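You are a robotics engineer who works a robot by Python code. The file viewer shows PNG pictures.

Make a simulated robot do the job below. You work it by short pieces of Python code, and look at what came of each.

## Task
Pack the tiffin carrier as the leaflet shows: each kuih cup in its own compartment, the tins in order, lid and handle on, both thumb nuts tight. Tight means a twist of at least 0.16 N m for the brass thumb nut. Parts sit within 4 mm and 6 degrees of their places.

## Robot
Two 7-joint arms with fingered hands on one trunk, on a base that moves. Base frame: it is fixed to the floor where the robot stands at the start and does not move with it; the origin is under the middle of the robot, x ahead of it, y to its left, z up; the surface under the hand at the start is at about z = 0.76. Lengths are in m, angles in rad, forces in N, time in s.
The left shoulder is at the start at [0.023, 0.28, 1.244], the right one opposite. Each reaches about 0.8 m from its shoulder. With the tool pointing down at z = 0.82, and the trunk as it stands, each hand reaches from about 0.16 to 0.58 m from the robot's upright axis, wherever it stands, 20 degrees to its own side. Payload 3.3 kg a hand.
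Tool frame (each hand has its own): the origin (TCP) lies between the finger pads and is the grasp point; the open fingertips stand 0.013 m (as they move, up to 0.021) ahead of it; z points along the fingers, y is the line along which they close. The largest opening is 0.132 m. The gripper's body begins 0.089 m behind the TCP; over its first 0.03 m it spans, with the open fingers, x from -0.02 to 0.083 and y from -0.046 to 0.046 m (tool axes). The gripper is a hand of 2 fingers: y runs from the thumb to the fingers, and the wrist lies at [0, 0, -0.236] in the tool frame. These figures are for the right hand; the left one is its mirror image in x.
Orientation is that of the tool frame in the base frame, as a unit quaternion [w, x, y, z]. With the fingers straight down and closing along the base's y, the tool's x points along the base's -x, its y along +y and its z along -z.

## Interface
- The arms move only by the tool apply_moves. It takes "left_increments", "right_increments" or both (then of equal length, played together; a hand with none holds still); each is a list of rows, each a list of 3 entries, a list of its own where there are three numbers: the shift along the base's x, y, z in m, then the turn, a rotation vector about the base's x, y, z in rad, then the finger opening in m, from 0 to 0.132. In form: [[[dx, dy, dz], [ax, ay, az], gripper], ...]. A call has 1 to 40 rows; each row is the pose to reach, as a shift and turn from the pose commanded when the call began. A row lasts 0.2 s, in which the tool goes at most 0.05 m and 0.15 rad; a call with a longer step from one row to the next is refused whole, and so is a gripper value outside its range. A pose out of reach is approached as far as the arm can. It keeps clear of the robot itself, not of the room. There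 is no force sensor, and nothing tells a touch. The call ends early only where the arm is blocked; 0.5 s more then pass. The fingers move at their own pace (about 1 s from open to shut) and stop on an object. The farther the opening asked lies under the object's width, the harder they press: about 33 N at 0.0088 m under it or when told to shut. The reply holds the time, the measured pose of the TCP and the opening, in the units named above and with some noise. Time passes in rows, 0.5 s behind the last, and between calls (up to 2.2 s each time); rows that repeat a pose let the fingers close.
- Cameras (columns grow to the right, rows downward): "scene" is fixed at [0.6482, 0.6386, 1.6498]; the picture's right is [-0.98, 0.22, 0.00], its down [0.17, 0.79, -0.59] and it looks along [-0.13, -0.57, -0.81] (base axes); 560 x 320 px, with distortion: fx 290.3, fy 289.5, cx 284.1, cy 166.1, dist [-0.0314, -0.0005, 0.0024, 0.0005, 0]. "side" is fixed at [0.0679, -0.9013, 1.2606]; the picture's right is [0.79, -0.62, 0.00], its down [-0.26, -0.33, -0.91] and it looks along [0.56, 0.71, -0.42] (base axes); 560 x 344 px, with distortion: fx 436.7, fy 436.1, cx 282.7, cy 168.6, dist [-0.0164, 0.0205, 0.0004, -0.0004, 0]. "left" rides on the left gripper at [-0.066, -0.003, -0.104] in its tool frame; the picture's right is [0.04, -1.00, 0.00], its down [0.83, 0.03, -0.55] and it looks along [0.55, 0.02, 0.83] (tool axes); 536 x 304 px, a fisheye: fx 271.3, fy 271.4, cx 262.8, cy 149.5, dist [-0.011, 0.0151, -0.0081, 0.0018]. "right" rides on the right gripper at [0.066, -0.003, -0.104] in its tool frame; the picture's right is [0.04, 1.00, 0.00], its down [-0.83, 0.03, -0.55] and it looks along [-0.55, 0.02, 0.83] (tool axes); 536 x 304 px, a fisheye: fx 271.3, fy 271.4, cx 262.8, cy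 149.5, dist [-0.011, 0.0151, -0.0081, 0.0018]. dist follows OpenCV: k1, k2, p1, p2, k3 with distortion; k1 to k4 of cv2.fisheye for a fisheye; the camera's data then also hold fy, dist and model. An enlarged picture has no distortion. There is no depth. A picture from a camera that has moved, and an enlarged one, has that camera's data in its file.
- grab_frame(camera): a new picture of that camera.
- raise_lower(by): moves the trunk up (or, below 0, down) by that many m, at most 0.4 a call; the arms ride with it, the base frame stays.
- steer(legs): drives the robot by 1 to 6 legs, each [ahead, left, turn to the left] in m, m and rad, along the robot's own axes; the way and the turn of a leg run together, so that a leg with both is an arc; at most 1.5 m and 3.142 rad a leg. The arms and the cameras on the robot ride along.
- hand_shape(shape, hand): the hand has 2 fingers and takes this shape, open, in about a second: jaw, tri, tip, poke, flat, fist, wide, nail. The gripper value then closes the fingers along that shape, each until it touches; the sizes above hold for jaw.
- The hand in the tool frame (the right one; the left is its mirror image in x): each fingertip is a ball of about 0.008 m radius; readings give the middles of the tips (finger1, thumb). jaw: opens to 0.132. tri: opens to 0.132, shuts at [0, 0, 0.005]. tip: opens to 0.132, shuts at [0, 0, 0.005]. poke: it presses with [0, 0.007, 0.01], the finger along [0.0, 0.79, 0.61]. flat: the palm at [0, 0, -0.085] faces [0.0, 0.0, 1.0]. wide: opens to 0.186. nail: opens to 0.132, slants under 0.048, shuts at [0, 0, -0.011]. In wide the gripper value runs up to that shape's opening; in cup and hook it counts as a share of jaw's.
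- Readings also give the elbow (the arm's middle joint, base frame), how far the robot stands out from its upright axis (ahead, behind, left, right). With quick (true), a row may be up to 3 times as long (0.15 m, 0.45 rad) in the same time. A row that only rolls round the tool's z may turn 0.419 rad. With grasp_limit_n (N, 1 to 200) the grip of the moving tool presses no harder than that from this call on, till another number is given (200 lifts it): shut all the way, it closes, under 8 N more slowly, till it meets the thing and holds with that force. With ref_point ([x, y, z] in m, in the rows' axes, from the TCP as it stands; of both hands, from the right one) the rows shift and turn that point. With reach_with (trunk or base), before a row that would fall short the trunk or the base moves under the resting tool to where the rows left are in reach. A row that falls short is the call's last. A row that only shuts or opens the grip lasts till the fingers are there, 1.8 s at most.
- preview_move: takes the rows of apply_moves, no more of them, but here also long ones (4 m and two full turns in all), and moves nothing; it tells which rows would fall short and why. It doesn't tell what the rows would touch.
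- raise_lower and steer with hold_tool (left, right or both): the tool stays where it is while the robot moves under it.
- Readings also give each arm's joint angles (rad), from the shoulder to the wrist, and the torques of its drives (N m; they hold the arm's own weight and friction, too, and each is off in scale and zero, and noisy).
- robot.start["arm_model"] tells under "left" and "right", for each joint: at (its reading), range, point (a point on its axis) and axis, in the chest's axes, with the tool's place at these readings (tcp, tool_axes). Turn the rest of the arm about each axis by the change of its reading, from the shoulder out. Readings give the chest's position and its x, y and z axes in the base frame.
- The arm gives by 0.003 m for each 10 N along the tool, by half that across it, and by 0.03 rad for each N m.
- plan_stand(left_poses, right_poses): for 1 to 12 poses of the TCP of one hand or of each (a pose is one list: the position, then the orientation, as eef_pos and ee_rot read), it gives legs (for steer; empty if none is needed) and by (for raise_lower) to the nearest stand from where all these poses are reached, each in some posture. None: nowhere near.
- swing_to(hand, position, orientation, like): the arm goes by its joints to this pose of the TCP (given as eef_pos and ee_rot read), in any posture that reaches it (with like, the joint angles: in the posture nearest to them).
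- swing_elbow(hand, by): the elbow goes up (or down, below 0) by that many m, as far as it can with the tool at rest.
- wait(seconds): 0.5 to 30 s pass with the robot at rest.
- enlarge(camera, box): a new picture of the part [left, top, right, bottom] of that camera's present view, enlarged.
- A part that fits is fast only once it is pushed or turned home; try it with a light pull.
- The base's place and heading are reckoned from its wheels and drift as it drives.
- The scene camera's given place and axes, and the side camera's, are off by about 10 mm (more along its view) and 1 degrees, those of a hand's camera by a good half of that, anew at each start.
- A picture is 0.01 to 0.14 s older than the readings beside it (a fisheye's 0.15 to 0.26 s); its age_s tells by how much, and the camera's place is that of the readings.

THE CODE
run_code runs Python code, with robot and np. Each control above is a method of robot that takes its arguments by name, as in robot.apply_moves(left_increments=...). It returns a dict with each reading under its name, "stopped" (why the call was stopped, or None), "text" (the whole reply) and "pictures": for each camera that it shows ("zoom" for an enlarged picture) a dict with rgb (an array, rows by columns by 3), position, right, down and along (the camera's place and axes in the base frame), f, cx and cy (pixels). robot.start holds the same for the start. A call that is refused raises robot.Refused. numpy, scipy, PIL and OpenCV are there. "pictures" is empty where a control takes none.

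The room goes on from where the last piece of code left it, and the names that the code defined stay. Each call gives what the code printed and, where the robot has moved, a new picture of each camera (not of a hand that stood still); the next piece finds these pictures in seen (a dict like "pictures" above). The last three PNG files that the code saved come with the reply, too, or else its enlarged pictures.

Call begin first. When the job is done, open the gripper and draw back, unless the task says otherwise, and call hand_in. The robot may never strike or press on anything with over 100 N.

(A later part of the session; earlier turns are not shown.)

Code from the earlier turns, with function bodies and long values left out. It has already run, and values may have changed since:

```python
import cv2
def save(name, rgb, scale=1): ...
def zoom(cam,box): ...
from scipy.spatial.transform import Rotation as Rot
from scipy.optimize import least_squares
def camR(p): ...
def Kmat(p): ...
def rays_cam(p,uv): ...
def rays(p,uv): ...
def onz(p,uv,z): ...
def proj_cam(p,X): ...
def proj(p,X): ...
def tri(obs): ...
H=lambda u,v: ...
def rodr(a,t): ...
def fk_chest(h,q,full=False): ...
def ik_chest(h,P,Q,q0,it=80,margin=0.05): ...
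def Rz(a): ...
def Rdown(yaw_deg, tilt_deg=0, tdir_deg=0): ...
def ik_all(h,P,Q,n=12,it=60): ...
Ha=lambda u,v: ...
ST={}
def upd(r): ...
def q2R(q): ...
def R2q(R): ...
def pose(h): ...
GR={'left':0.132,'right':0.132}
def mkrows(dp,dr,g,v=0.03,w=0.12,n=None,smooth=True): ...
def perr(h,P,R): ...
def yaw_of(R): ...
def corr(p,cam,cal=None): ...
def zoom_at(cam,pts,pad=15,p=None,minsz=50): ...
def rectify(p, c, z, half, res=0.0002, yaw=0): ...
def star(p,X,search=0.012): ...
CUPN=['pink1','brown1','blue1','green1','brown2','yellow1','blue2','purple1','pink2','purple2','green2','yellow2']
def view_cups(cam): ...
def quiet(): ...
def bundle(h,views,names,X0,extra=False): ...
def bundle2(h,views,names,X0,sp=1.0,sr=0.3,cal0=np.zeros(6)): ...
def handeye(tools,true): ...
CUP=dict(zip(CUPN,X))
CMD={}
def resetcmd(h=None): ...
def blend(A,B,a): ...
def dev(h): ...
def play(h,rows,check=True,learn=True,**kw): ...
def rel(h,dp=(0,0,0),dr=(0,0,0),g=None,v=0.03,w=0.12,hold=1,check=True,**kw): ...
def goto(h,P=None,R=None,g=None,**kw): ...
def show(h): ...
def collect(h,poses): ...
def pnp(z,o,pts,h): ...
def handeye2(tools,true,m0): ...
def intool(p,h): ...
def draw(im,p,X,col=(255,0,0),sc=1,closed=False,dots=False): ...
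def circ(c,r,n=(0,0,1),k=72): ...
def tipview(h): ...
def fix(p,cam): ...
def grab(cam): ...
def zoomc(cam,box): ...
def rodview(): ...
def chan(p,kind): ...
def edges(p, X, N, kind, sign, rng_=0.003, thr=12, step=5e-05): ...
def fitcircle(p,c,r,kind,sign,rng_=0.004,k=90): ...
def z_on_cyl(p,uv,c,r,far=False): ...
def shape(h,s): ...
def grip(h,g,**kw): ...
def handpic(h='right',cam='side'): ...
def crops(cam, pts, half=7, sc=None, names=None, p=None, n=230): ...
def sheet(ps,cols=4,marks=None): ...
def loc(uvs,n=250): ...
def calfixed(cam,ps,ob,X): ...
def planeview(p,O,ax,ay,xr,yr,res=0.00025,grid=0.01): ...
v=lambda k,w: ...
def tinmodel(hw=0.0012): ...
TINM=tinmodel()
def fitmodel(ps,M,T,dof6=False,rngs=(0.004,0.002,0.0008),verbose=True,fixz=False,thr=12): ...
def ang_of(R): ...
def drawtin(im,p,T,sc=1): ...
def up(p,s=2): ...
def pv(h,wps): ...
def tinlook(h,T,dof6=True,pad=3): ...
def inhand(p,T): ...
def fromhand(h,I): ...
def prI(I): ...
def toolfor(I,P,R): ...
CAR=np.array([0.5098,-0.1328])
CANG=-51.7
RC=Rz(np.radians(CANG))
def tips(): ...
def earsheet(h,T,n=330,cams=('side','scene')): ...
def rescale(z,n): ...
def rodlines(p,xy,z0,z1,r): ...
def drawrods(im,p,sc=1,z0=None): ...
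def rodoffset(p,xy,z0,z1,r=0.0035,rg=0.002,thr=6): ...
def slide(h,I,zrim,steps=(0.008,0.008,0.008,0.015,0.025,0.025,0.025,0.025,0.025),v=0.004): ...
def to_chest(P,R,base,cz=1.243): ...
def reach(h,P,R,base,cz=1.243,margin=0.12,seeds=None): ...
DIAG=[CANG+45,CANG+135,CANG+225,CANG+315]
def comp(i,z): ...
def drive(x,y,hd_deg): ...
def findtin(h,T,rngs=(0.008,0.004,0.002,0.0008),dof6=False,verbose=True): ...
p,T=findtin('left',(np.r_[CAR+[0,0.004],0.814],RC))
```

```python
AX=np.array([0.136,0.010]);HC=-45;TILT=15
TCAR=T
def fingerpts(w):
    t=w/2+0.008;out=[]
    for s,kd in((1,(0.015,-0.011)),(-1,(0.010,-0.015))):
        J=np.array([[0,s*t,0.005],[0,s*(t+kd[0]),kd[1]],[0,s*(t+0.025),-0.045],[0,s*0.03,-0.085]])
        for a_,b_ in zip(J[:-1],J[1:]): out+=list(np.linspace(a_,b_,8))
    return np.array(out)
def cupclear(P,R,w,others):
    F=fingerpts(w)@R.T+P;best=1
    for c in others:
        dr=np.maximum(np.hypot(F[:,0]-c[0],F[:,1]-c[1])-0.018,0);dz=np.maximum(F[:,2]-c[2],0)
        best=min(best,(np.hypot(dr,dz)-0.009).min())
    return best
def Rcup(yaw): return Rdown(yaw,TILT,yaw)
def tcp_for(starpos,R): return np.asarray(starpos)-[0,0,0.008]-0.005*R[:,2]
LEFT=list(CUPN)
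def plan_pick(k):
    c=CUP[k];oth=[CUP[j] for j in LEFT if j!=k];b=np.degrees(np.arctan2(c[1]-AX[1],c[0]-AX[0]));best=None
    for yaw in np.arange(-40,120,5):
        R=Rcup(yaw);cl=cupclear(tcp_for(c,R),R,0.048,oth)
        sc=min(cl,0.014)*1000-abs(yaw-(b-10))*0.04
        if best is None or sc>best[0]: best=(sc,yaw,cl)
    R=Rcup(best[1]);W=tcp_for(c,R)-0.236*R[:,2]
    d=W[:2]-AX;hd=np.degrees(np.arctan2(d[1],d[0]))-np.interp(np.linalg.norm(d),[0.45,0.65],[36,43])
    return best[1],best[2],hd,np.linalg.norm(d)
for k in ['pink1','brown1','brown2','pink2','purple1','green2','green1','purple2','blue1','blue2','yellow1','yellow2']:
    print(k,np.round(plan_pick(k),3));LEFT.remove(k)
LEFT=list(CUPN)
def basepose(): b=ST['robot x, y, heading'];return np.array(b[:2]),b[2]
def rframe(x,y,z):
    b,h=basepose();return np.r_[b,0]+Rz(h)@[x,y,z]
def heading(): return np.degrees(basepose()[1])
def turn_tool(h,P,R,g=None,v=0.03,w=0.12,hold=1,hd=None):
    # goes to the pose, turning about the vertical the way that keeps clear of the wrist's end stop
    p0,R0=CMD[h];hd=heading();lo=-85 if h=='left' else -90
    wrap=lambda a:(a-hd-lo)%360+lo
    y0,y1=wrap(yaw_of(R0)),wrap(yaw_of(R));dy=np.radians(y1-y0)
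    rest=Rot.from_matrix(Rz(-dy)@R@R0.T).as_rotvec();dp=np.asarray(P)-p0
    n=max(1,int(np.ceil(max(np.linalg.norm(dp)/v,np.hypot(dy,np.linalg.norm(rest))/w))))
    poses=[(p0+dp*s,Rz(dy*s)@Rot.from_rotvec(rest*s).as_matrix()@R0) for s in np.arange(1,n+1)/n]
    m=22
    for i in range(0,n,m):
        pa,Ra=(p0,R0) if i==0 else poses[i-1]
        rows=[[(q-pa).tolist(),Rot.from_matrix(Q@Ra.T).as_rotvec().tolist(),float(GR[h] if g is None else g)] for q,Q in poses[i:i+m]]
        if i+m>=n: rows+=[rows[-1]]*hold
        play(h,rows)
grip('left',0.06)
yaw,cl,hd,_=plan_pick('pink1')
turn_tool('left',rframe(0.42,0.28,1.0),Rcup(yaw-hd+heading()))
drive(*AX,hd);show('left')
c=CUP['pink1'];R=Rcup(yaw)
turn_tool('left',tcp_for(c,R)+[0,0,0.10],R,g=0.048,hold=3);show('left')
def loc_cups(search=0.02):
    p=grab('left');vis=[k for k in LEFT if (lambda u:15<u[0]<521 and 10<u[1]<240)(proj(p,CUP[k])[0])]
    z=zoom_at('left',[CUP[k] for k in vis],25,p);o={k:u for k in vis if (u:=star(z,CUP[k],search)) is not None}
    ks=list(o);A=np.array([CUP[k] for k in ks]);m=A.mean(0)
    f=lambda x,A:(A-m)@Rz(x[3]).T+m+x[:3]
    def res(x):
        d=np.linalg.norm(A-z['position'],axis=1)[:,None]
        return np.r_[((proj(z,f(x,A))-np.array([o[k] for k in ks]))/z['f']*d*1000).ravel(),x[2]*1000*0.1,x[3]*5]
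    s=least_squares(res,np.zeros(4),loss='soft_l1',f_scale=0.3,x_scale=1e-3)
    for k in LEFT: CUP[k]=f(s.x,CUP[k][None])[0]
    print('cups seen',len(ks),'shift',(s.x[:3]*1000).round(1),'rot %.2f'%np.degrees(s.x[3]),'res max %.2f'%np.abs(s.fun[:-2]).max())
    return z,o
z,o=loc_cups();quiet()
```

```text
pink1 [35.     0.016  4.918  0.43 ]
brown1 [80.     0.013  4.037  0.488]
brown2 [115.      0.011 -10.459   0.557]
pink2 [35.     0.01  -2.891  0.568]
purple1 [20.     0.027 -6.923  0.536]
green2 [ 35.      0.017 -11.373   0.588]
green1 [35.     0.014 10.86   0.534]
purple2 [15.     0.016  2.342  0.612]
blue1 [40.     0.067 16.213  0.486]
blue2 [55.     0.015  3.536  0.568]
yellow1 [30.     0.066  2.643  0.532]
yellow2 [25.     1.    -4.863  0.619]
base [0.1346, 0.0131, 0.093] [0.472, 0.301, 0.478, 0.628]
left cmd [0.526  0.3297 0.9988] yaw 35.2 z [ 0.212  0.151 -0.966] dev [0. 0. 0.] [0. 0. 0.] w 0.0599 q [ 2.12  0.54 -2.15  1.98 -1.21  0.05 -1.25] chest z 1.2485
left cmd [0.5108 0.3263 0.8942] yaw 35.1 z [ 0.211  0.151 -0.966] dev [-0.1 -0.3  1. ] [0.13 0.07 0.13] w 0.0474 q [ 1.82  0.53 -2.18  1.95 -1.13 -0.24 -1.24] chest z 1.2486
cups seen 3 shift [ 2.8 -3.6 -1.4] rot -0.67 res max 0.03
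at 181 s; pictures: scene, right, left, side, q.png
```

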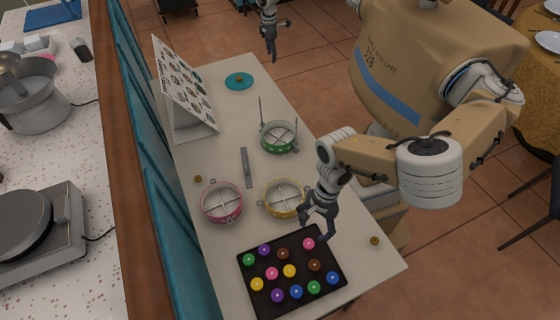

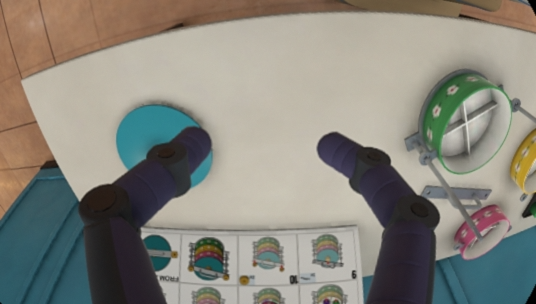

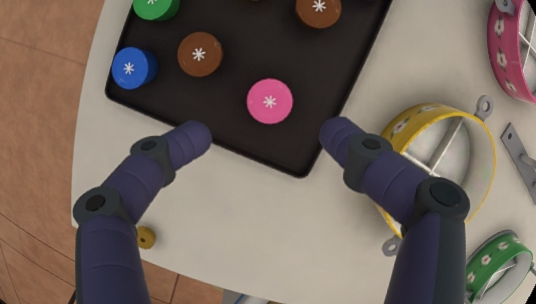

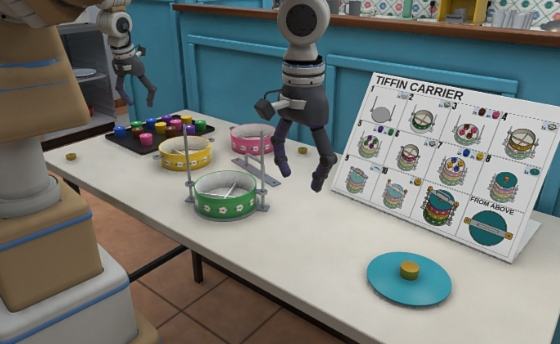

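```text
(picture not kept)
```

```python
def cupstar(k,search=0.006,X=None):
    X=CUP[k] if X is None else X
    z=zoom_at('left',circ(X,0.03),5);u=star(z,X,search)
    return z,u
def approach(k,R):
    goto('left',tcp_for(CUP[k],R)+[0,0,0.035],R,hold=3,v=0.02)
    z,u=cupstar(k);X=onz(z,u,CUP[k][2])[0];print('refine',((X-CUP[k])*1000).round(1));assert np.linalg.norm(X-CUP[k])<0.004
    CUP[k]=X
    goto('left',tcp_for(CUP[k],R),R,hold=3,v=0.008,learn=False)
    z,u=cupstar(k);X=onz(z,u,CUP[k][2])[0];print('at grasp',((X-CUP[k])*1000).round(1));return z,X
z,X=approach('pink1',R)
ims=[z['rgb']]
grip('left',0.022,grasp_limit_n=8);grip('left',0.022);print(ST['left_gripper_width'],ST['left_fingertips'])
z,u=cupstar('pink1');X2=onz(z,u,X[2])[0];print('closed',((X2-X)*1000).round(1));ims.append(z['rgb'])
IC=z['T'][1].T@(X2-z['T'][0]);print(IC)
rel('left',[0,0,0.03],v=0.008,hold=3)
Xp=CMD['left'][0]+CMD['left'][1]@IC
z,u=cupstar('pink1',X=Xp);Xp=z['T'][0]+z['T'][1]@IC;print('lifted',((onz(z,u,Xp[2])[0]-Xp)*1000).round(1),ST['left_gripper_width']);ims.append(z['rgb'])
zs=zoom_at('side',[Xp-[0,0,0.04],Xp+[0,0,0.04]],5);ims.append(cv2.resize(zs['rgb'][:,108:452],(536,536)))
save('a.png',np.vstack([np.hstack(ims[:2]),np.hstack(ims[2:])]))
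```

```text
refine [0.4 0.2 0. ]
at grasp [-0.3 -0.8  0. ]
0.032 [[-0.0005, 0.0223, 0.0045], [0.0003, -0.0234, 0.0038]]
closed [-0.7 -0.   0. ]
[-0.0011  0.0004 -0.003 ]
lifted [-0. -0.  0.] 0.032
at 188 s; pictures: scene, left, side, a.png
```

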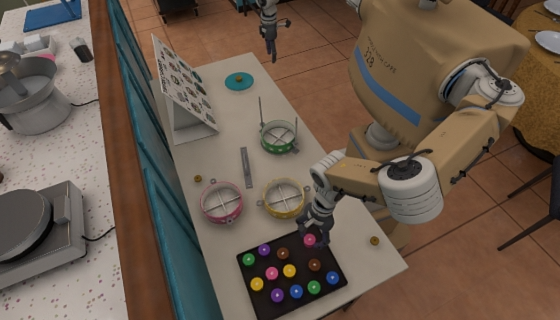

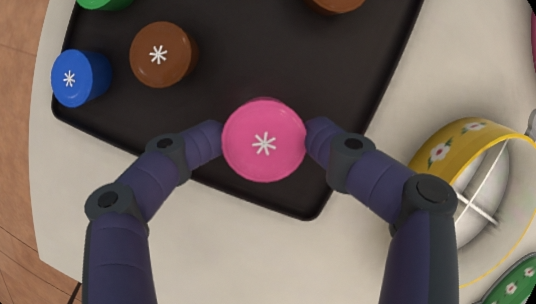

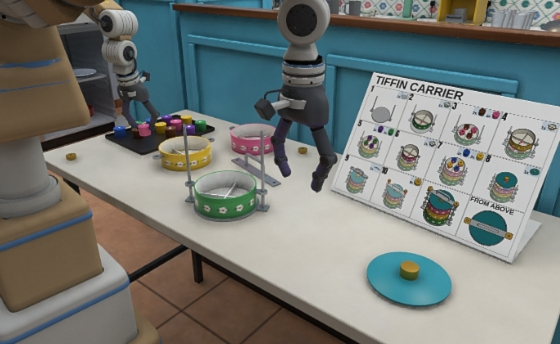

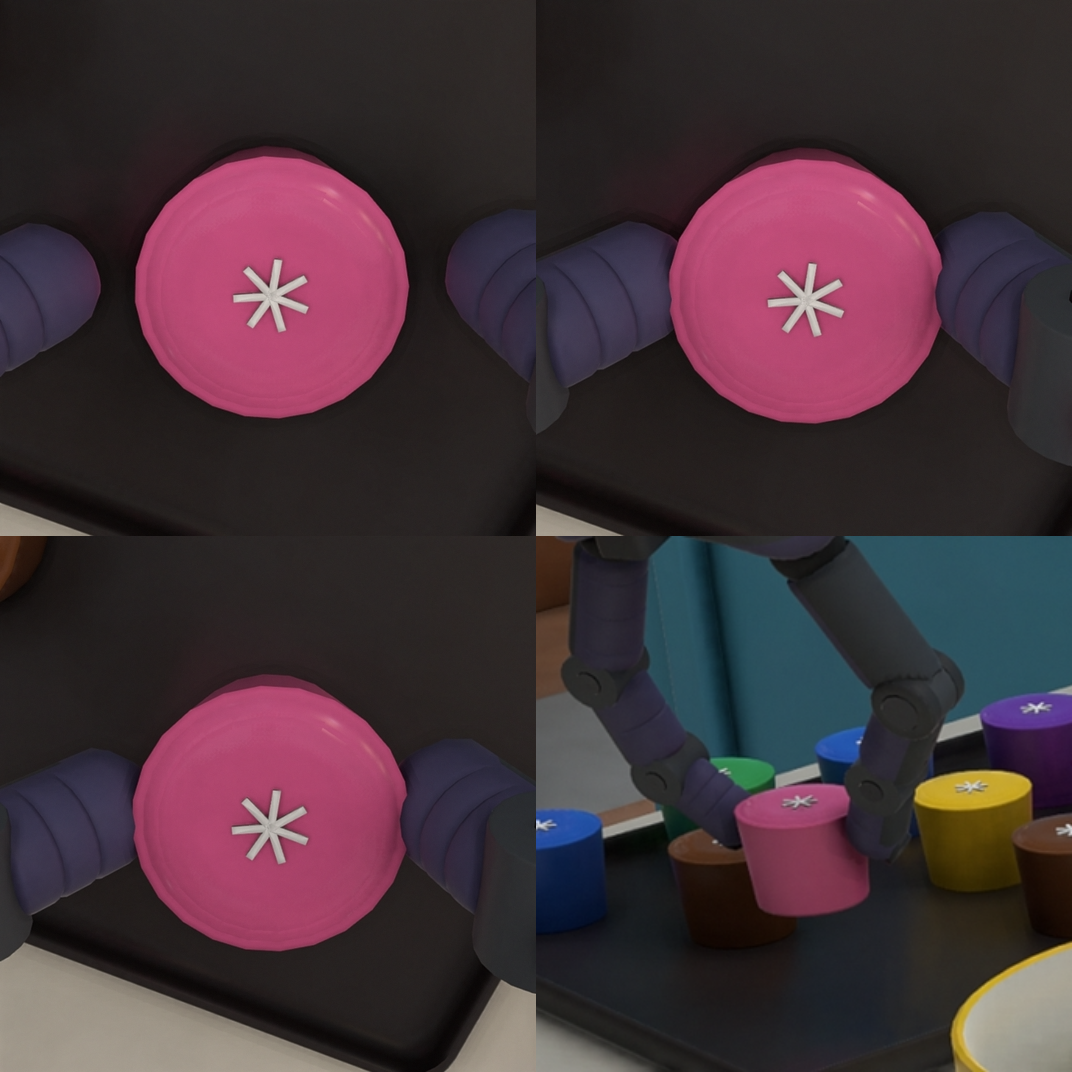

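```python
LEFT.remove('pink1')
def carry_to_carrier(i):
    p,R=CMD['left'];goto('left',[p[0],p[1],0.88],v=0.025)
    turn_tool('left',rframe(0.41,0.26,1.0),R)
    yaw=DIAG[i]-51.7*0+ (ang_of(TCAR[1])-CANG)
    turn_tool('left',rframe(0.41,0.26,1.0),Rcup(yaw-HC+heading()))
    drive(*AX,HC)
def compT(T,i,dz,r=0.0372):
    a=np.radians(45+90*i);return T[0]+Rz(np.radians(ang_of(T[1])))@[r*np.cos(a),r*np.sin(a),dz]
def cuptool(T,i,dz,IC):
    R=Rcup(ang_of(T[1])+45+90*i);return compT(T,i,dz)-R@IC,R
carry_to_carrier(0)
turn_tool('left',*cuptool(TCAR,0,0.185,IC),hold=3);show('left')
p,T=findtin('left',TCAR)
im=up(p,1.5);drawtin(im,p,T,1.5);save('a.png',im)
```

```text
base [0.1333, 0.0112, -0.776] [0.461, 0.308, 0.458, 0.628]
left cmd [ 0.5451 -0.1411  0.9971] yaw -7.5 z [ 0.257 -0.032 -0.966] dev [-0.8 -0.5 -0.1] [ 0.09 -0.05 -0.01] w 0.0316 q [ 2.09  0.19 -2.07  1.93 -1.22  0.14 -0.83] chest z 1.2489
fit [ 0.5069 -0.1388  0.8147] ang -53.01 tilt [0. 0.] inl 102/110 med 0.05
at 197 s; pictures: scene, right, left, side, a.png
```

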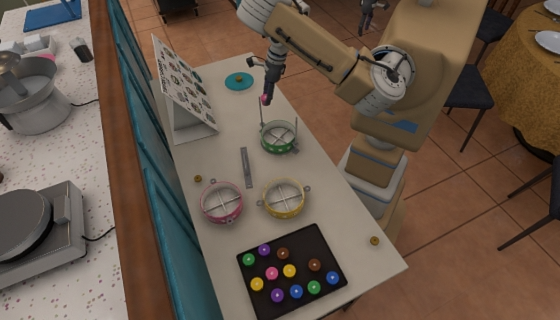

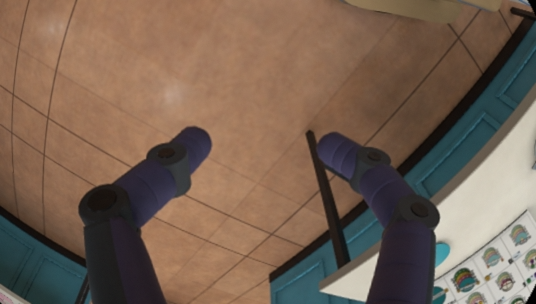

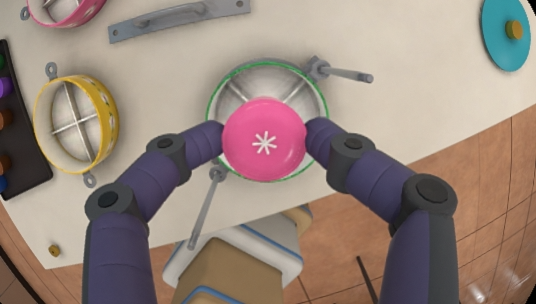

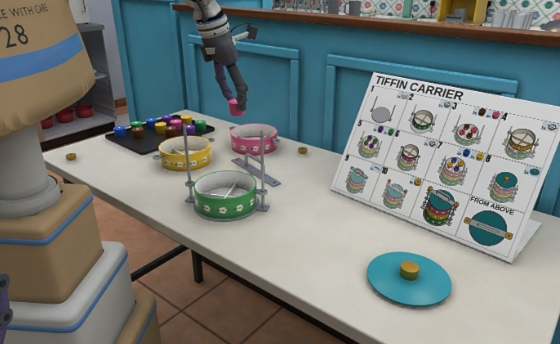

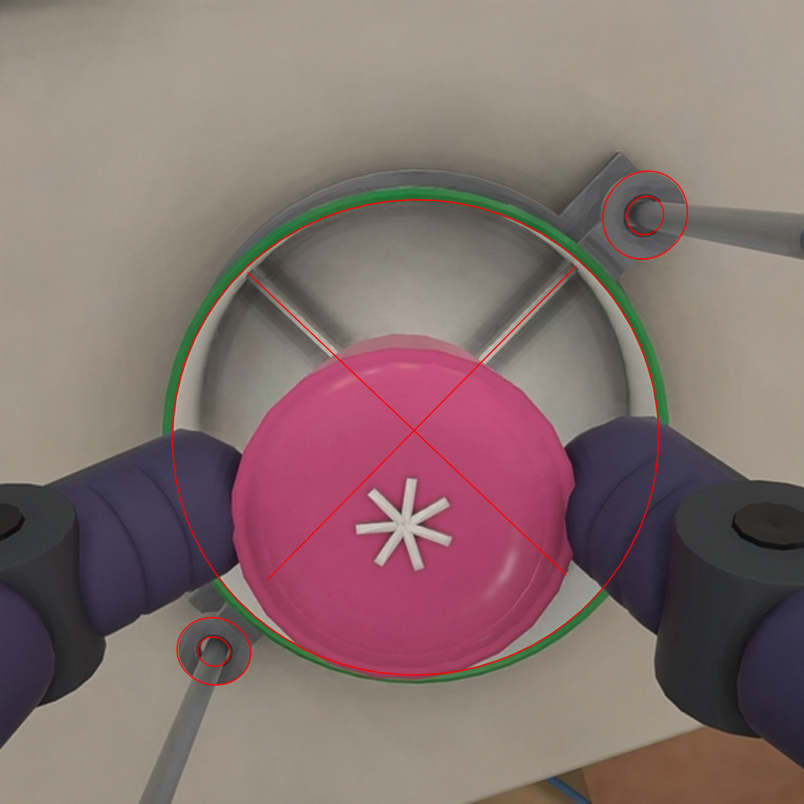

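```python
TCAR=T
def heldstar(IC):
    Xp=CMD['left'][0]+CMD['left'][1]@IC
    z=zoom_at('left',circ(Xp,0.03),5);Pt,Rt=z['T'];Xp=Pt+Rt@IC;u=star(z,Xp,0.005)
    X=onz(z,u,Xp[2])[0];return z,X,(X-Xp)*1000,(u-[z['cx'],z['cy']])/z['f']
def reltin(T,X): return Rz(-np.radians(ang_of(T[1])))@(X-T[0])*1000
goto('left',*cuptool(TCAR,0,0.05,IC),hold=3,v=0.02);p,T=findtin('left',TCAR,(0.003,0.0015,0.0008));TCAR=T
z,X,d,n0=heldstar(IC);print('in hand shift',d.round(2),n0);IC=z['T'][1].T@(X-z['T'][0])
goto('left',*cuptool(TCAR,0,-0.007,IC),hold=3,v=0.008,learn=False);p,T=findtin('left',TCAR,(0.003,0.0015,0.0008))
z,X,d,n0=heldstar(IC);print('in hand shift',d.round(2),n0,'rel',reltin(T,X).round(1))
im=up(p,1.5);drawtin(im,p,T,1.5);save('a.png',im)
save('b.png',zoom_at('side',[T[0]+[0,0,.06],T[0]-[0,0,.05]],38)['rgb'],2)
```

```text
fit [ 0.5067 -0.138   0.8137] ang -52.87 tilt [0. 0.] inl 143/157 med 0.06
in hand shift [ 0.27 -0.28  0.  ] [ 0.008  -0.0231]
fit [ 0.5067 -0.1387  0.8133] ang -52.83 tilt [0. 0.] inl 144/169 med 0.07
in hand shift [-0.03 -0.    0.  ] [ 0.008  -0.0228] rel [25.8 26.6 -6.2]
at 201 s; pictures: scene, left, side, a.png, b.png
```

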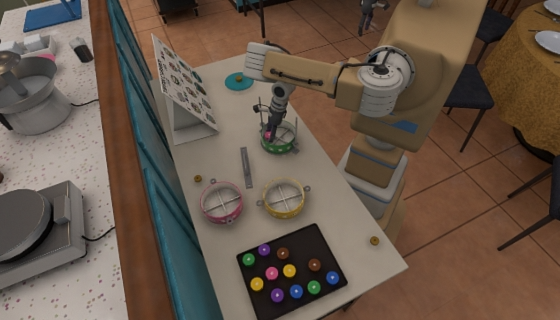

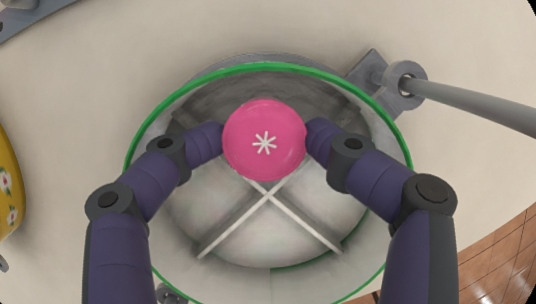

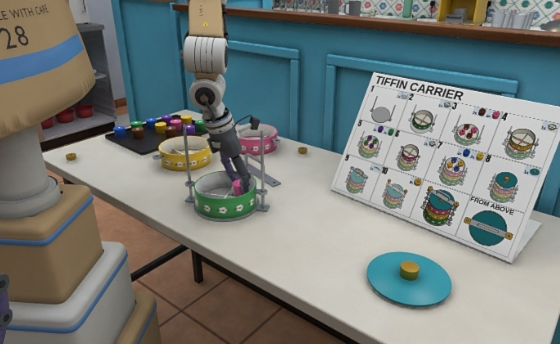

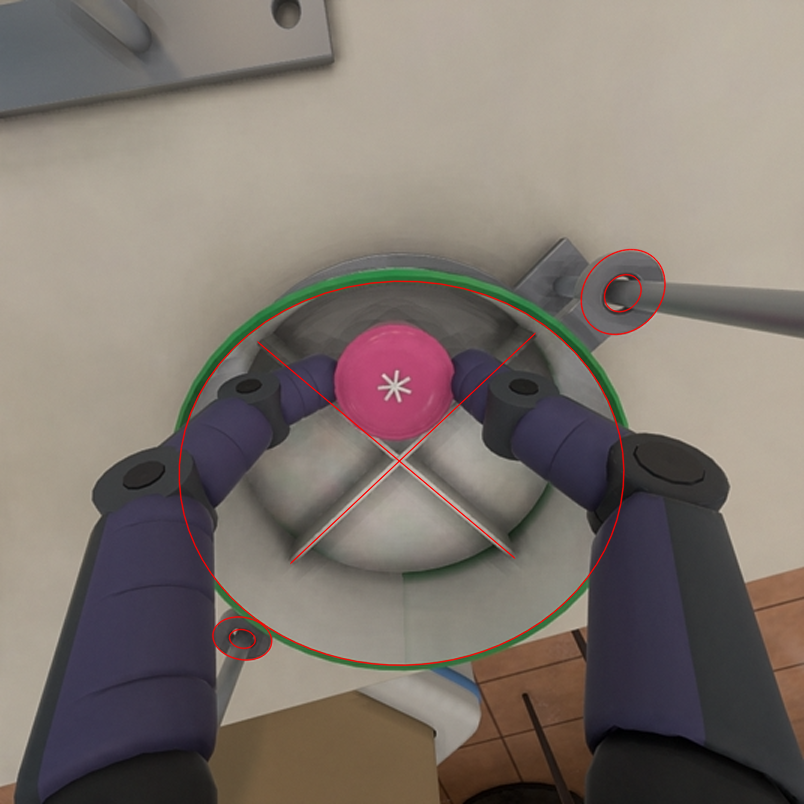

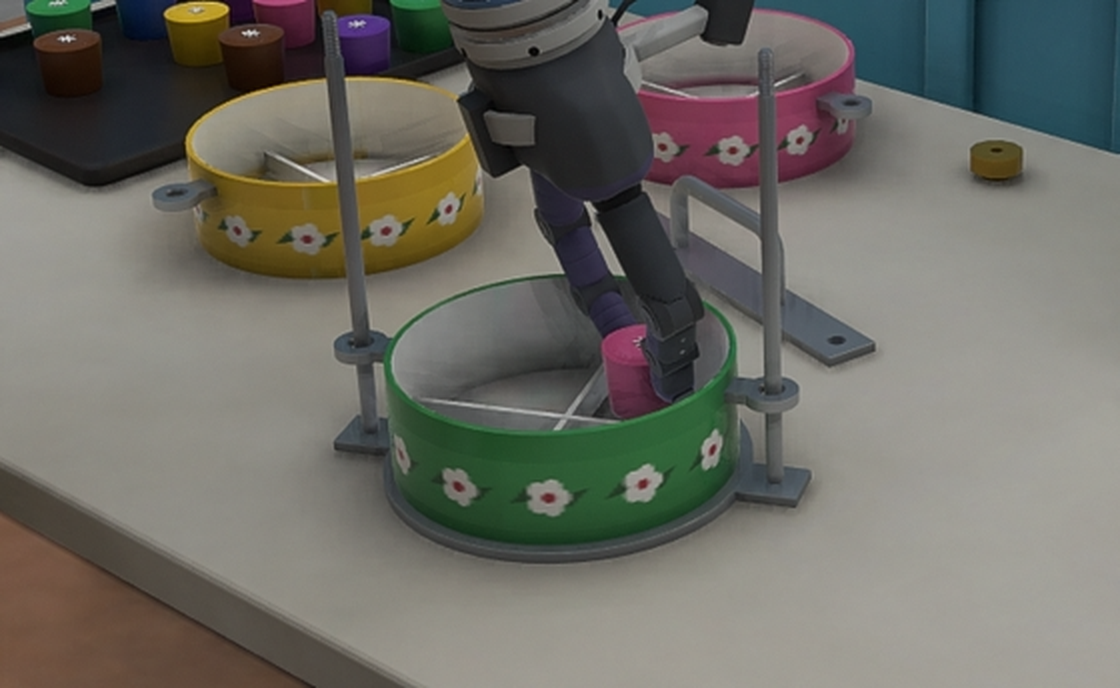

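```python
TCAR=T
for dz in (0.004,0.0015,0.0015,0.0015,0.0015):
    rel('left',[0,0,-dz],v=0.002,hold=2)
    p,T=findtin('left',TCAR,(0.002,0.0008),verbose=False)
    z,X,d,n1=heldstar(IC);print('shift',d.round(2),(n1-n0).round(4),'rel',reltin(T,X).round(1),'tin',T[0],ST['left_gripper_width'])
    if np.linalg.norm(n1-n0)>0.0015: break
save('a.png',z['rgb'])
```

```text
shift [-0.03  0.01  0.  ] [-0.0001 -0.    ] rel [26.4 26.2 -9.7] tin [ 0.5062 -0.1383  0.8125] 0.0316
shift [0.   0.03 0.  ] [-0.0003 -0.0002] rel [ 25.3  26.1 -12.3] tin [ 0.5072 -0.1389  0.8131] 0.0316
shift [-0.05  0.    0.  ] [0.     0.0002] rel [ 25.8  26.  -12.7] tin [ 0.5075 -0.1379  0.8131] 0.0316
shift [-0.01  0.04  0.  ] [-0.0004 -0.0001] rel [ 26.1  26.8 -14.2] tin [ 0.5068 -0.1384  0.8124] 0.0316
shift [-0.2   0.04  0.  ] [-0.0001  0.0015] rel [ 25.9  26.5 -15. ] tin [ 0.5069 -0.1386  0.8128] 0.0318
at 205 s; pictures: scene, left, side, a.png
```

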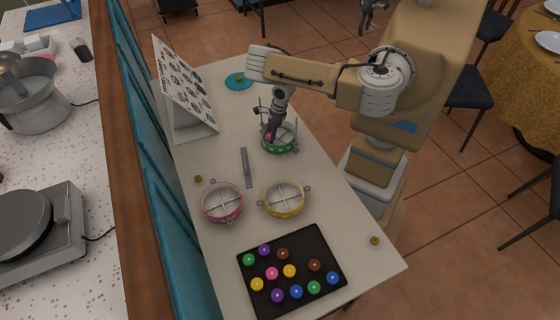

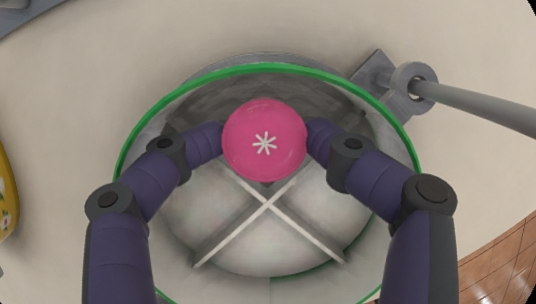

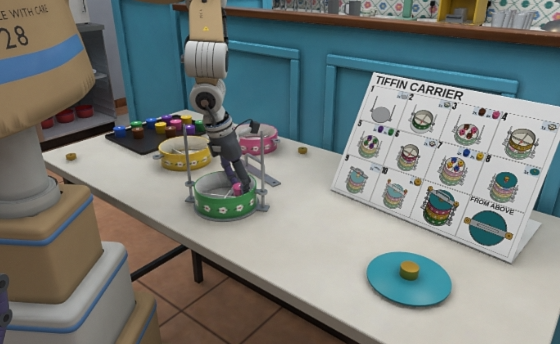

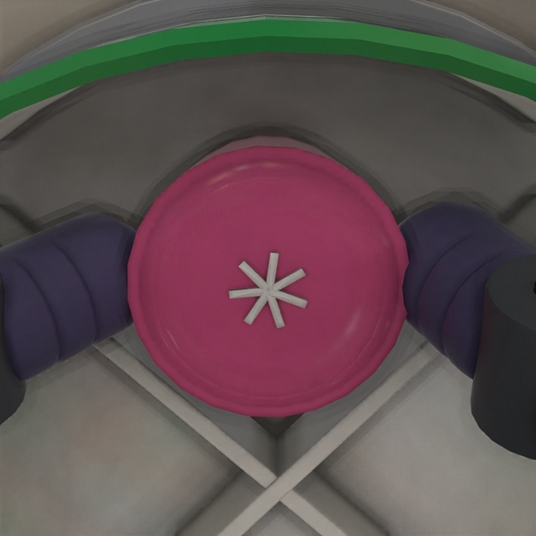

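```python
TCAR=T
grip('left',0.041);print(ST['left_gripper_width'],ST['left_fingertips'])
z,X,d,n1=heldstar(IC);p,T=findtin('left',TCAR,(0.002,0.0008));print('released',d.round(2),reltin(T,X).round(1));ims=[z['rgb']]
rel('left',[0,0,0.02],v=0.005,hold=0,learn=False);rel('left',[0,0,0.04],v=0.015,hold=3)
def checkcups(T,idx,h='left'):
    p,T=findtin(h,T,(0.004,0.002,0.0008))
    for i in idx:
        X=compT(T,i,-0.015);z=zoom_at(h,circ(X,0.03),5);u=star(z,X,0.008)
        print(' comp',i,None if u is None else reltin(T,onz(z,u,X[2])[0]).round(1))
    return p,T
p,T=checkcups(TCAR,[0]);ims.append(p['rgb'])
save('a.png',np.hstack(ims))
```

```text
0.0404 [[-0.0008, 0.0269, 0.0048], [0.0002, -0.0289, 0.0035]]
fit [ 0.5068 -0.1386  0.8132] ang -52.96 tilt [0. 0.] inl 157/172 med 0.09
released [-0.52 -0.2   0.  ] [ 25.6  26.2 -16.2]
fit [ 0.5061 -0.1383  0.8131] ang -53.12 tilt [0. 0.] inl 199/212 med 0.06
 comp 0 [ 25.9  26.5 -15. ]
at 209 s; pictures: scene, left, side, a.png
```

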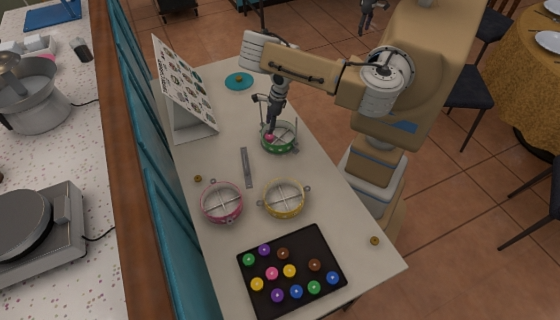

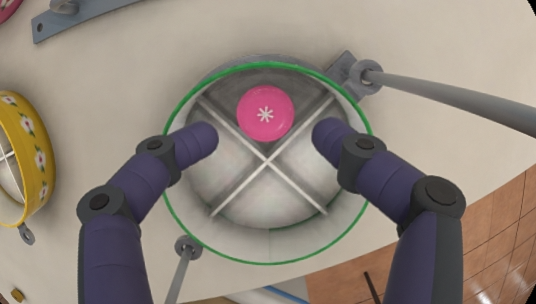

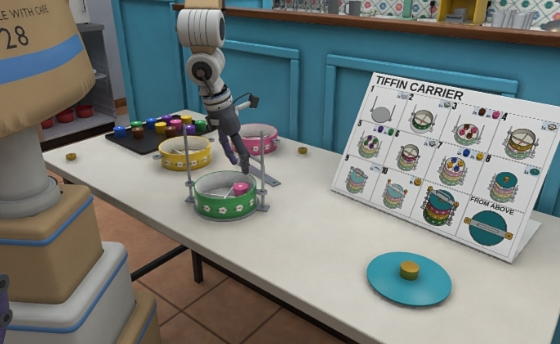

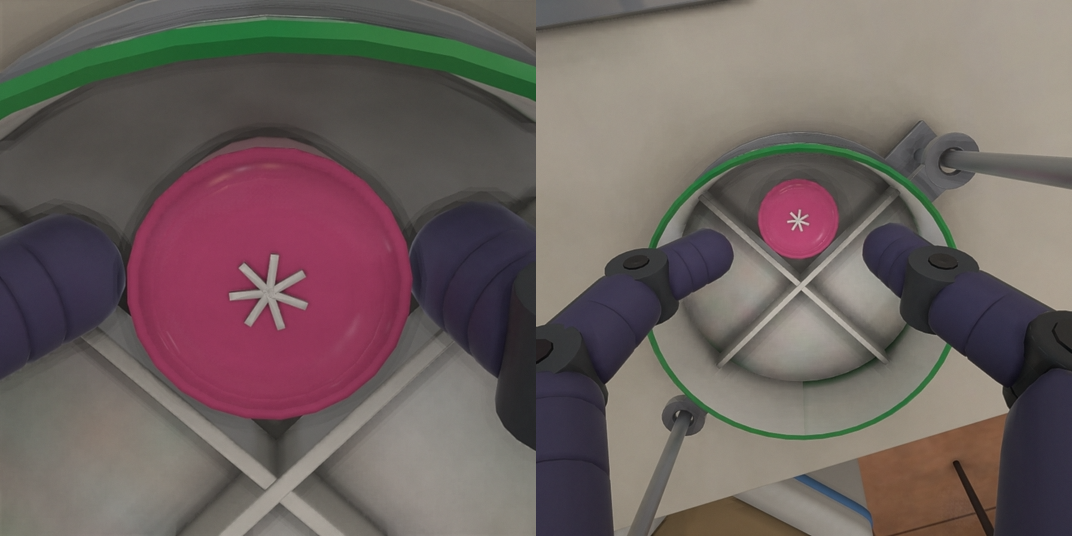

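```python
def compT(T,i,dz,r=0.0379):
    a=np.radians(45+90*i);return T[0]+Rz(np.radians(ang_of(T[1])))@[r*np.cos(a),r*np.sin(a),dz]
def up_to_carry():
    p,R=CMD['left']
    if p[2]<0.995: goto('left',[p[0],p[1],1.0],v=0.025)
def pick_cup(k):
    global IC
    up_to_carry()
    yaw,cl,hd,_=plan_pick(k);print(k,'yaw',yaw,'clear %.3f'%cl,'heading %.1f'%hd);assert cl>0.006
    turn_tool('left',rframe(0.41,0.26,1.0),CMD['left'][1],g=0.048)
    turn_tool('left',rframe(0.41,0.26,1.0),Rcup(yaw-hd+heading()))
    drive(*AX,hd)
    R=Rcup(yaw)
    turn_tool('left',tcp_for(CUP[k],R)+[0,0,0.13],R,hold=3)
    z,o=loc_cups();assert k in o
    z,X=approach(k,R)
    grip('left',0.022,grasp_limit_n=8);grip('left',0.022);w=ST['left_gripper_width'];assert 0.028<w<0.038,w
    z,u=cupstar(k);X2=onz(z,u,X[2])[0];IC=z['T'][1].T@(X2-z['T'][0]);print('closed',((X2-X)*1000).round(1),w,'IC',IC*1000)
    rel('left',[0,0,0.035],v=0.008,hold=3);LEFT.remove(k)
    z,X,d,n=heldstar(IC);print('lifted',d.round(2));assert np.linalg.norm(d)<1.5
    return z
def good(T,n=70): assert T[2]>n,('poor fit',T[2])
def place_cup(i,done):
    global TCAR,IC
    carry_to_carrier(i)
    turn_tool('left',*cuptool(TCAR,i,1.0-TCAR[0][2],IC),hold=3)
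    p,T=findtin('left',TCAR);good(T,60);assert abs(T[0][2]-TCAR[0][2])<0.004 and abs(ang_of(T[1])-ang_of(TCAR[1]))<3;TCAR=T
    goto('left',*cuptool(TCAR,i,0.05,IC),hold=3,v=0.02);p,T=findtin('left',TCAR,(0.003,0.0015,0.0008));good(T);TCAR=T
    z,X,d,n0=heldstar(IC);print('in hand shift',d.round(2));assert np.linalg.norm(d)<1.5;IC=z['T'][1].T@(X-z['T'][0])
    goto('left',*cuptool(TCAR,i,-0.008,IC),hold=3,v=0.008,learn=False);p,T=findtin('left',TCAR,(0.003,0.0015,0.0008));good(T)
    z,X,d,n0=heldstar(IC);print('rel',reltin(T,X).round(1));TCAR=T
    e=compT(T,i,-0.0135)-X;assert np.linalg.norm(e[:2])<0.003
    rel('left',e,v=0.002,hold=2)
    for j in range(4):
        p,T=findtin('left',TCAR,(0.002,0.0008),verbose=False);z,X,d,n1=heldstar(IC);r_=reltin(T,X);print(' step',(n1-n0).round(4),r_.round(1))
        if np.linalg.norm(n1-n0)>0.0012 or r_[2]<-15.3: break
        rel('left',[0,0,-0.0012],hold=2)
    grip('left',0.042)
    rel('left',[0,0,0.02],v=0.005,hold=0,learn=False);rel('left',[0,0,0.045],v=0.015,hold=3)
    p,T=checkcups(TCAR,done+[i]);TCAR=T
    return p
z=pick_cup('brown1');p=place_cup(1,[0]);quiet()
```

```text
brown1 yaw 80 clear 0.012 heading 3.5
base [0.1357, 0.0084, 0.062] [0.474, 0.302, 0.406, 0.629]
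cups seen 10 shift [1.  0.  0.8] rot 0.03 res max 0.06
refine [-0.2  0.8  0. ]
at grasp [-1.4  1.1  0. ]
closed [ 0.8 -1.   0. ] 0.032 IC [-2.6732  0.2555 -2.4257]
lifted [-0.01  0.    0.  ]
base [0.137, 0.0119, -0.795] [0.498, 0.309, 0.386, 0.629]
fit [ 0.506  -0.1404  0.8148] ang -53.13 tilt [0. 0.] inl 121/121 med 0.05
fit [ 0.5051 -0.1394  0.8129] ang -53.29 tilt [0. 0.] inl 147/159 med 0.05
in hand shift [-0.01 -0.12  0.  ]
fit [ 0.5054 -0.1393  0.8129] ang -53.28 tilt [0. 0.] inl 165/173 med 0.08
rel [-27.   26.9  -8. ]
 step [-0.0009  0.0006] [-27.2  27.  -13.4]
 step [-0.0004  0.0007] [-26.9  26.8 -13.6]
 step [0.0004 0.002 ] [-26.7  26.7 -14. ]
fit [ 0.5051 -0.1394  0.814 ] ang -53.26 tilt [0. 0.] inl 202/211 med 0.06
 comp 0 [ 26.2  26.7 -15. ]
 comp 1 [-26.8  26.6 -15. ]
at 246 s; pictures: scene, right, left, side, q.png
```

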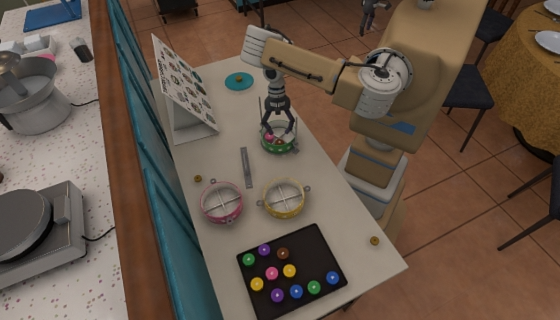

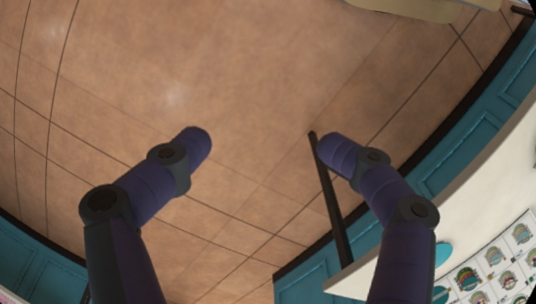

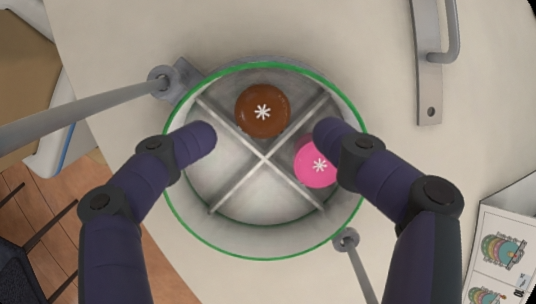

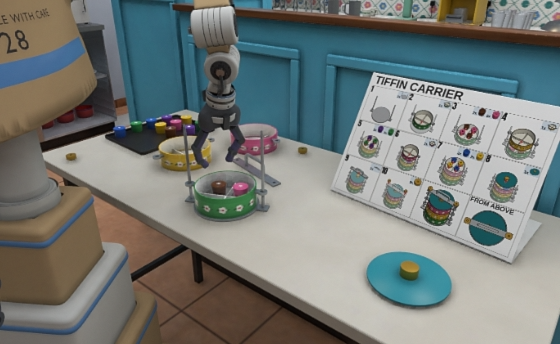

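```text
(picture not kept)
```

```python
z=pick_cup('brown2');p=place_cup(3,[0,1]);quiet()
```

```text
brown2 yaw 115 clear 0.011 heading -11.1
base [0.1316, 0.0095, -0.196] [0.496, 0.307, 0.385, 0.629]
cups seen 5 shift [ 1.7 -1.7  0.6] rot -0.01 res max 0.05
refine [-0.5  1.1  0. ]
at grasp [ 0.4 -0.2  0. ]
closed [ 0.1 -0.7  0. ] 0.0315 IC [-1.2306  0.0505 -3.2924]
lifted [-0.03 -0.    0.  ]
base [0.1426, 0.0099, -0.781] [0.454, 0.31, 0.539, 0.628]
NOTE dev left [-3.1  0.6  3.5] [-0.24 -0.17  0.02]
fit [ 0.5062 -0.1409  0.8148] ang -53.25 tilt [0. 0.] inl 104/107 med 0.06
fit [ 0.5066 -0.1403  0.8132] ang -53.46 tilt [0. 0.] inl 149/158 med 0.06
in hand shift [ 0.74 -0.03  0.  ]
fit [ 0.5056 -0.1407  0.8121] ang -53.57 tilt [0. 0.] inl 162/172 med 0.07
rel [ 26.6 -25.9  -6.5]
 step [ 0.0009 -0.0006] [ 27.3 -27.9 -13.3]
 step [ 0.0012 -0.0005] [ 27.2 -27.5 -13.7]
fit [ 0.5066 -0.1409  0.8135] ang -53.44 tilt [0. 0.] inl 204/210 med 0.06
 comp 0 [ 25.7  26.7 -15. ]
 comp 1 [-27.2  26.6 -15. ]
 comp 3 [ 26.8 -27.  -15. ]
at 286 s; pictures: scene, right, left, side, q.png
```

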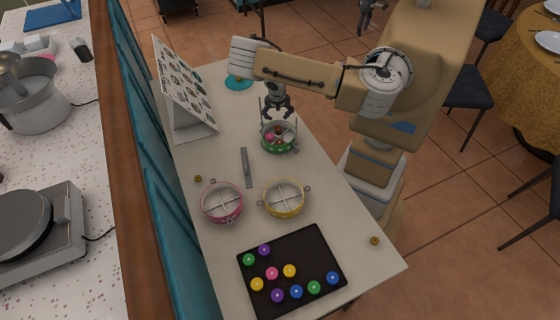

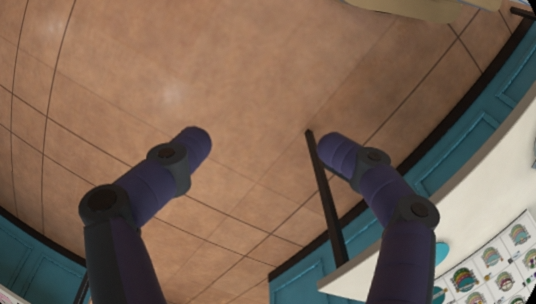

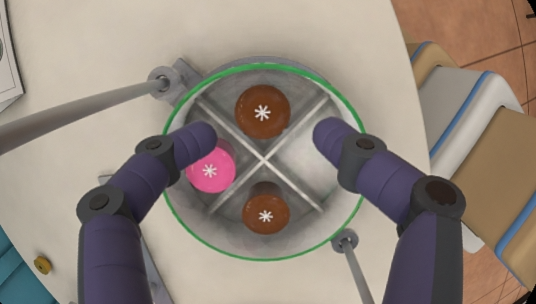

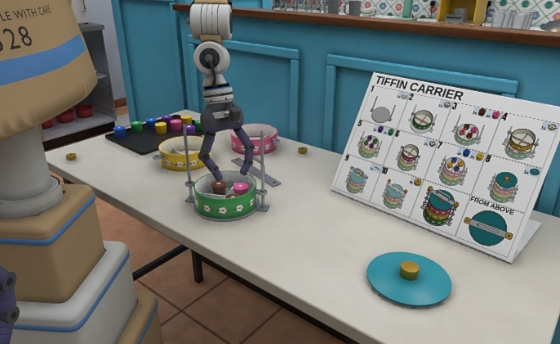

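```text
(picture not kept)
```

```python
z=pick_cup('pink2');p=place_cup(2,[0,1,3])
up_to_carry();grip('left',0.09);upd(robot.wait(seconds=0.5));p,T=checkcups(TCAR,[0,1,2,3])
save('a.png',np.hstack([cv2.resize(p['rgb'],(500,500)),cv2.resize(zoom_at('side',[np.r_[CAR,0.76],np.r_[CAR,0.83]],42)['rgb'],(814,500))]))
```

```text
pink2 yaw 35 clear 0.011 heading -3.8
base [0.1335, 0.011, -0.054] [0.462, 0.299, 0.451, 0.628]
cups seen 6 shift [ 2.2 -1.8  0.3] rot -0.37 res max 0.03
refine [ 0.9 -0.1  0. ]
at grasp [-0.4  1.4  0. ]
closed [ 0.3 -0.9  0. ] 0.0313 IC [-1.7643  0.2921 -2.5781]
lifted [-0.01  0.02  0.  ]
base [0.1368, 0.0094, -0.799] [0.514, 0.31, 0.473, 0.628]
fit [ 0.5048 -0.1445  0.8157] ang -54.07 tilt [0. 0.] inl 109/115 med 0.05
fit [ 0.5044 -0.1441  0.8144] ang -53.94 tilt [0. 0.] inl 159/166 med 0.06
in hand shift [ 0.2  -0.61  0.  ]
fit [ 0.5044 -0.145   0.8134] ang -53.93 tilt [0. 0.] inl 177/180 med 0.05
rel [-27.4 -26.6  -7.3]
 step [0.0012 0.0018] [-26.8 -26.8 -11.7]
fit [ 0.5043 -0.1445  0.8144] ang -53.99 tilt [0. 0.] inl 205/213 med 0.05
 comp 0 [ 26.   26.9 -15. ]
 comp 1 None
 comp 3 [ 27.1 -26.9 -15. ]
 comp 2 [-25.8 -26.3 -15. ]
fit [ 0.505  -0.1444  0.8156] ang -53.94 tilt [0. 0.] inl 231/232 med 0.05
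 comp 0 [ 26.   26.8 -15. ]
 comp 1 [-27.   26.7 -15. ]
 comp 2 [-25.9 -26.2 -15. ]
 comp 3 [ 26.9 -26.9 -15. ]
at 331 s; pictures: scene, right, left, side, a.png
```

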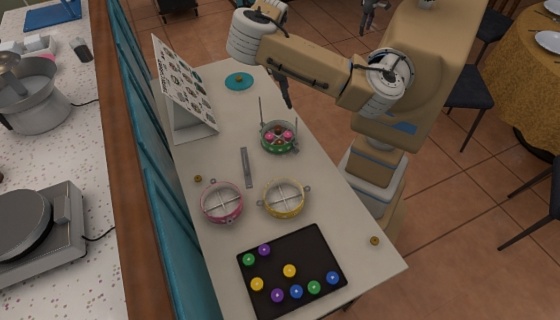

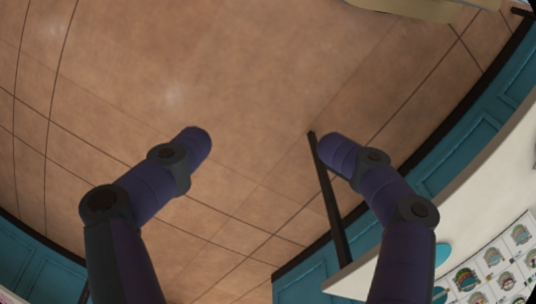

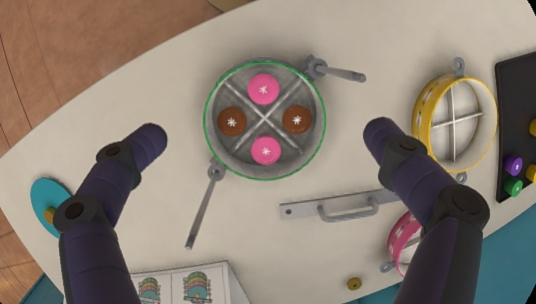

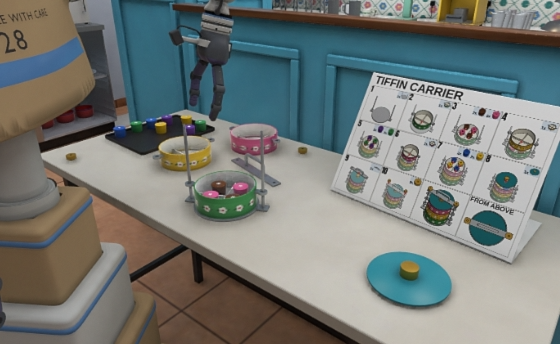

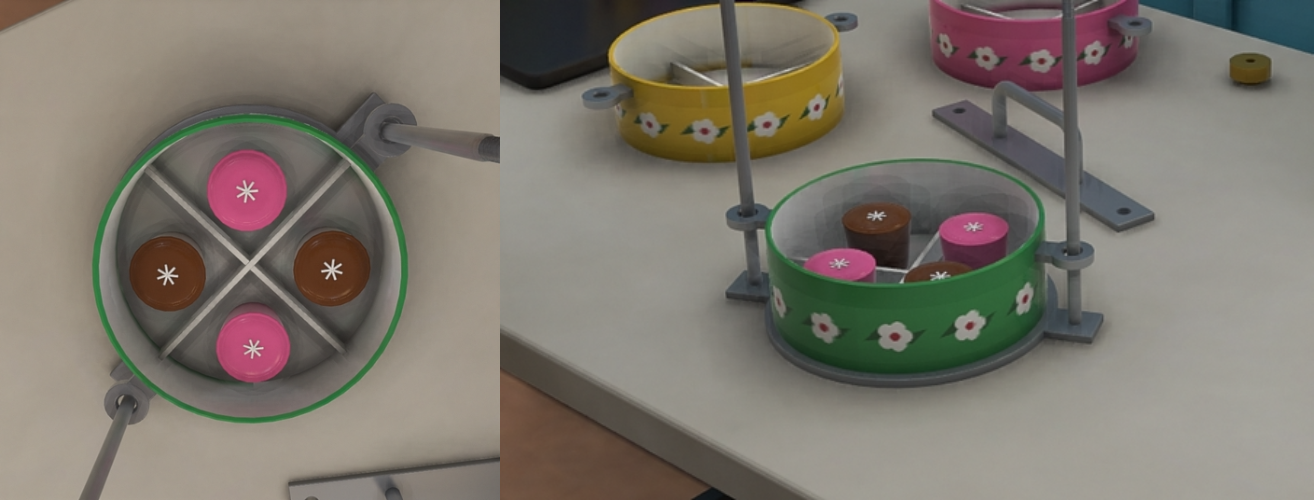

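```python
L3=zoom('side',[448,116,492,148]);save('a.png',L3['rgb'],2.5);print(L3['f'])
L4=zoom('side',[494,125,546,166]);save('b.png',L4['rgb'],2.5);print(L4['f'])
```

```text
4663.4
3634.3
at 331 s; pictures: a.png, b.png
```

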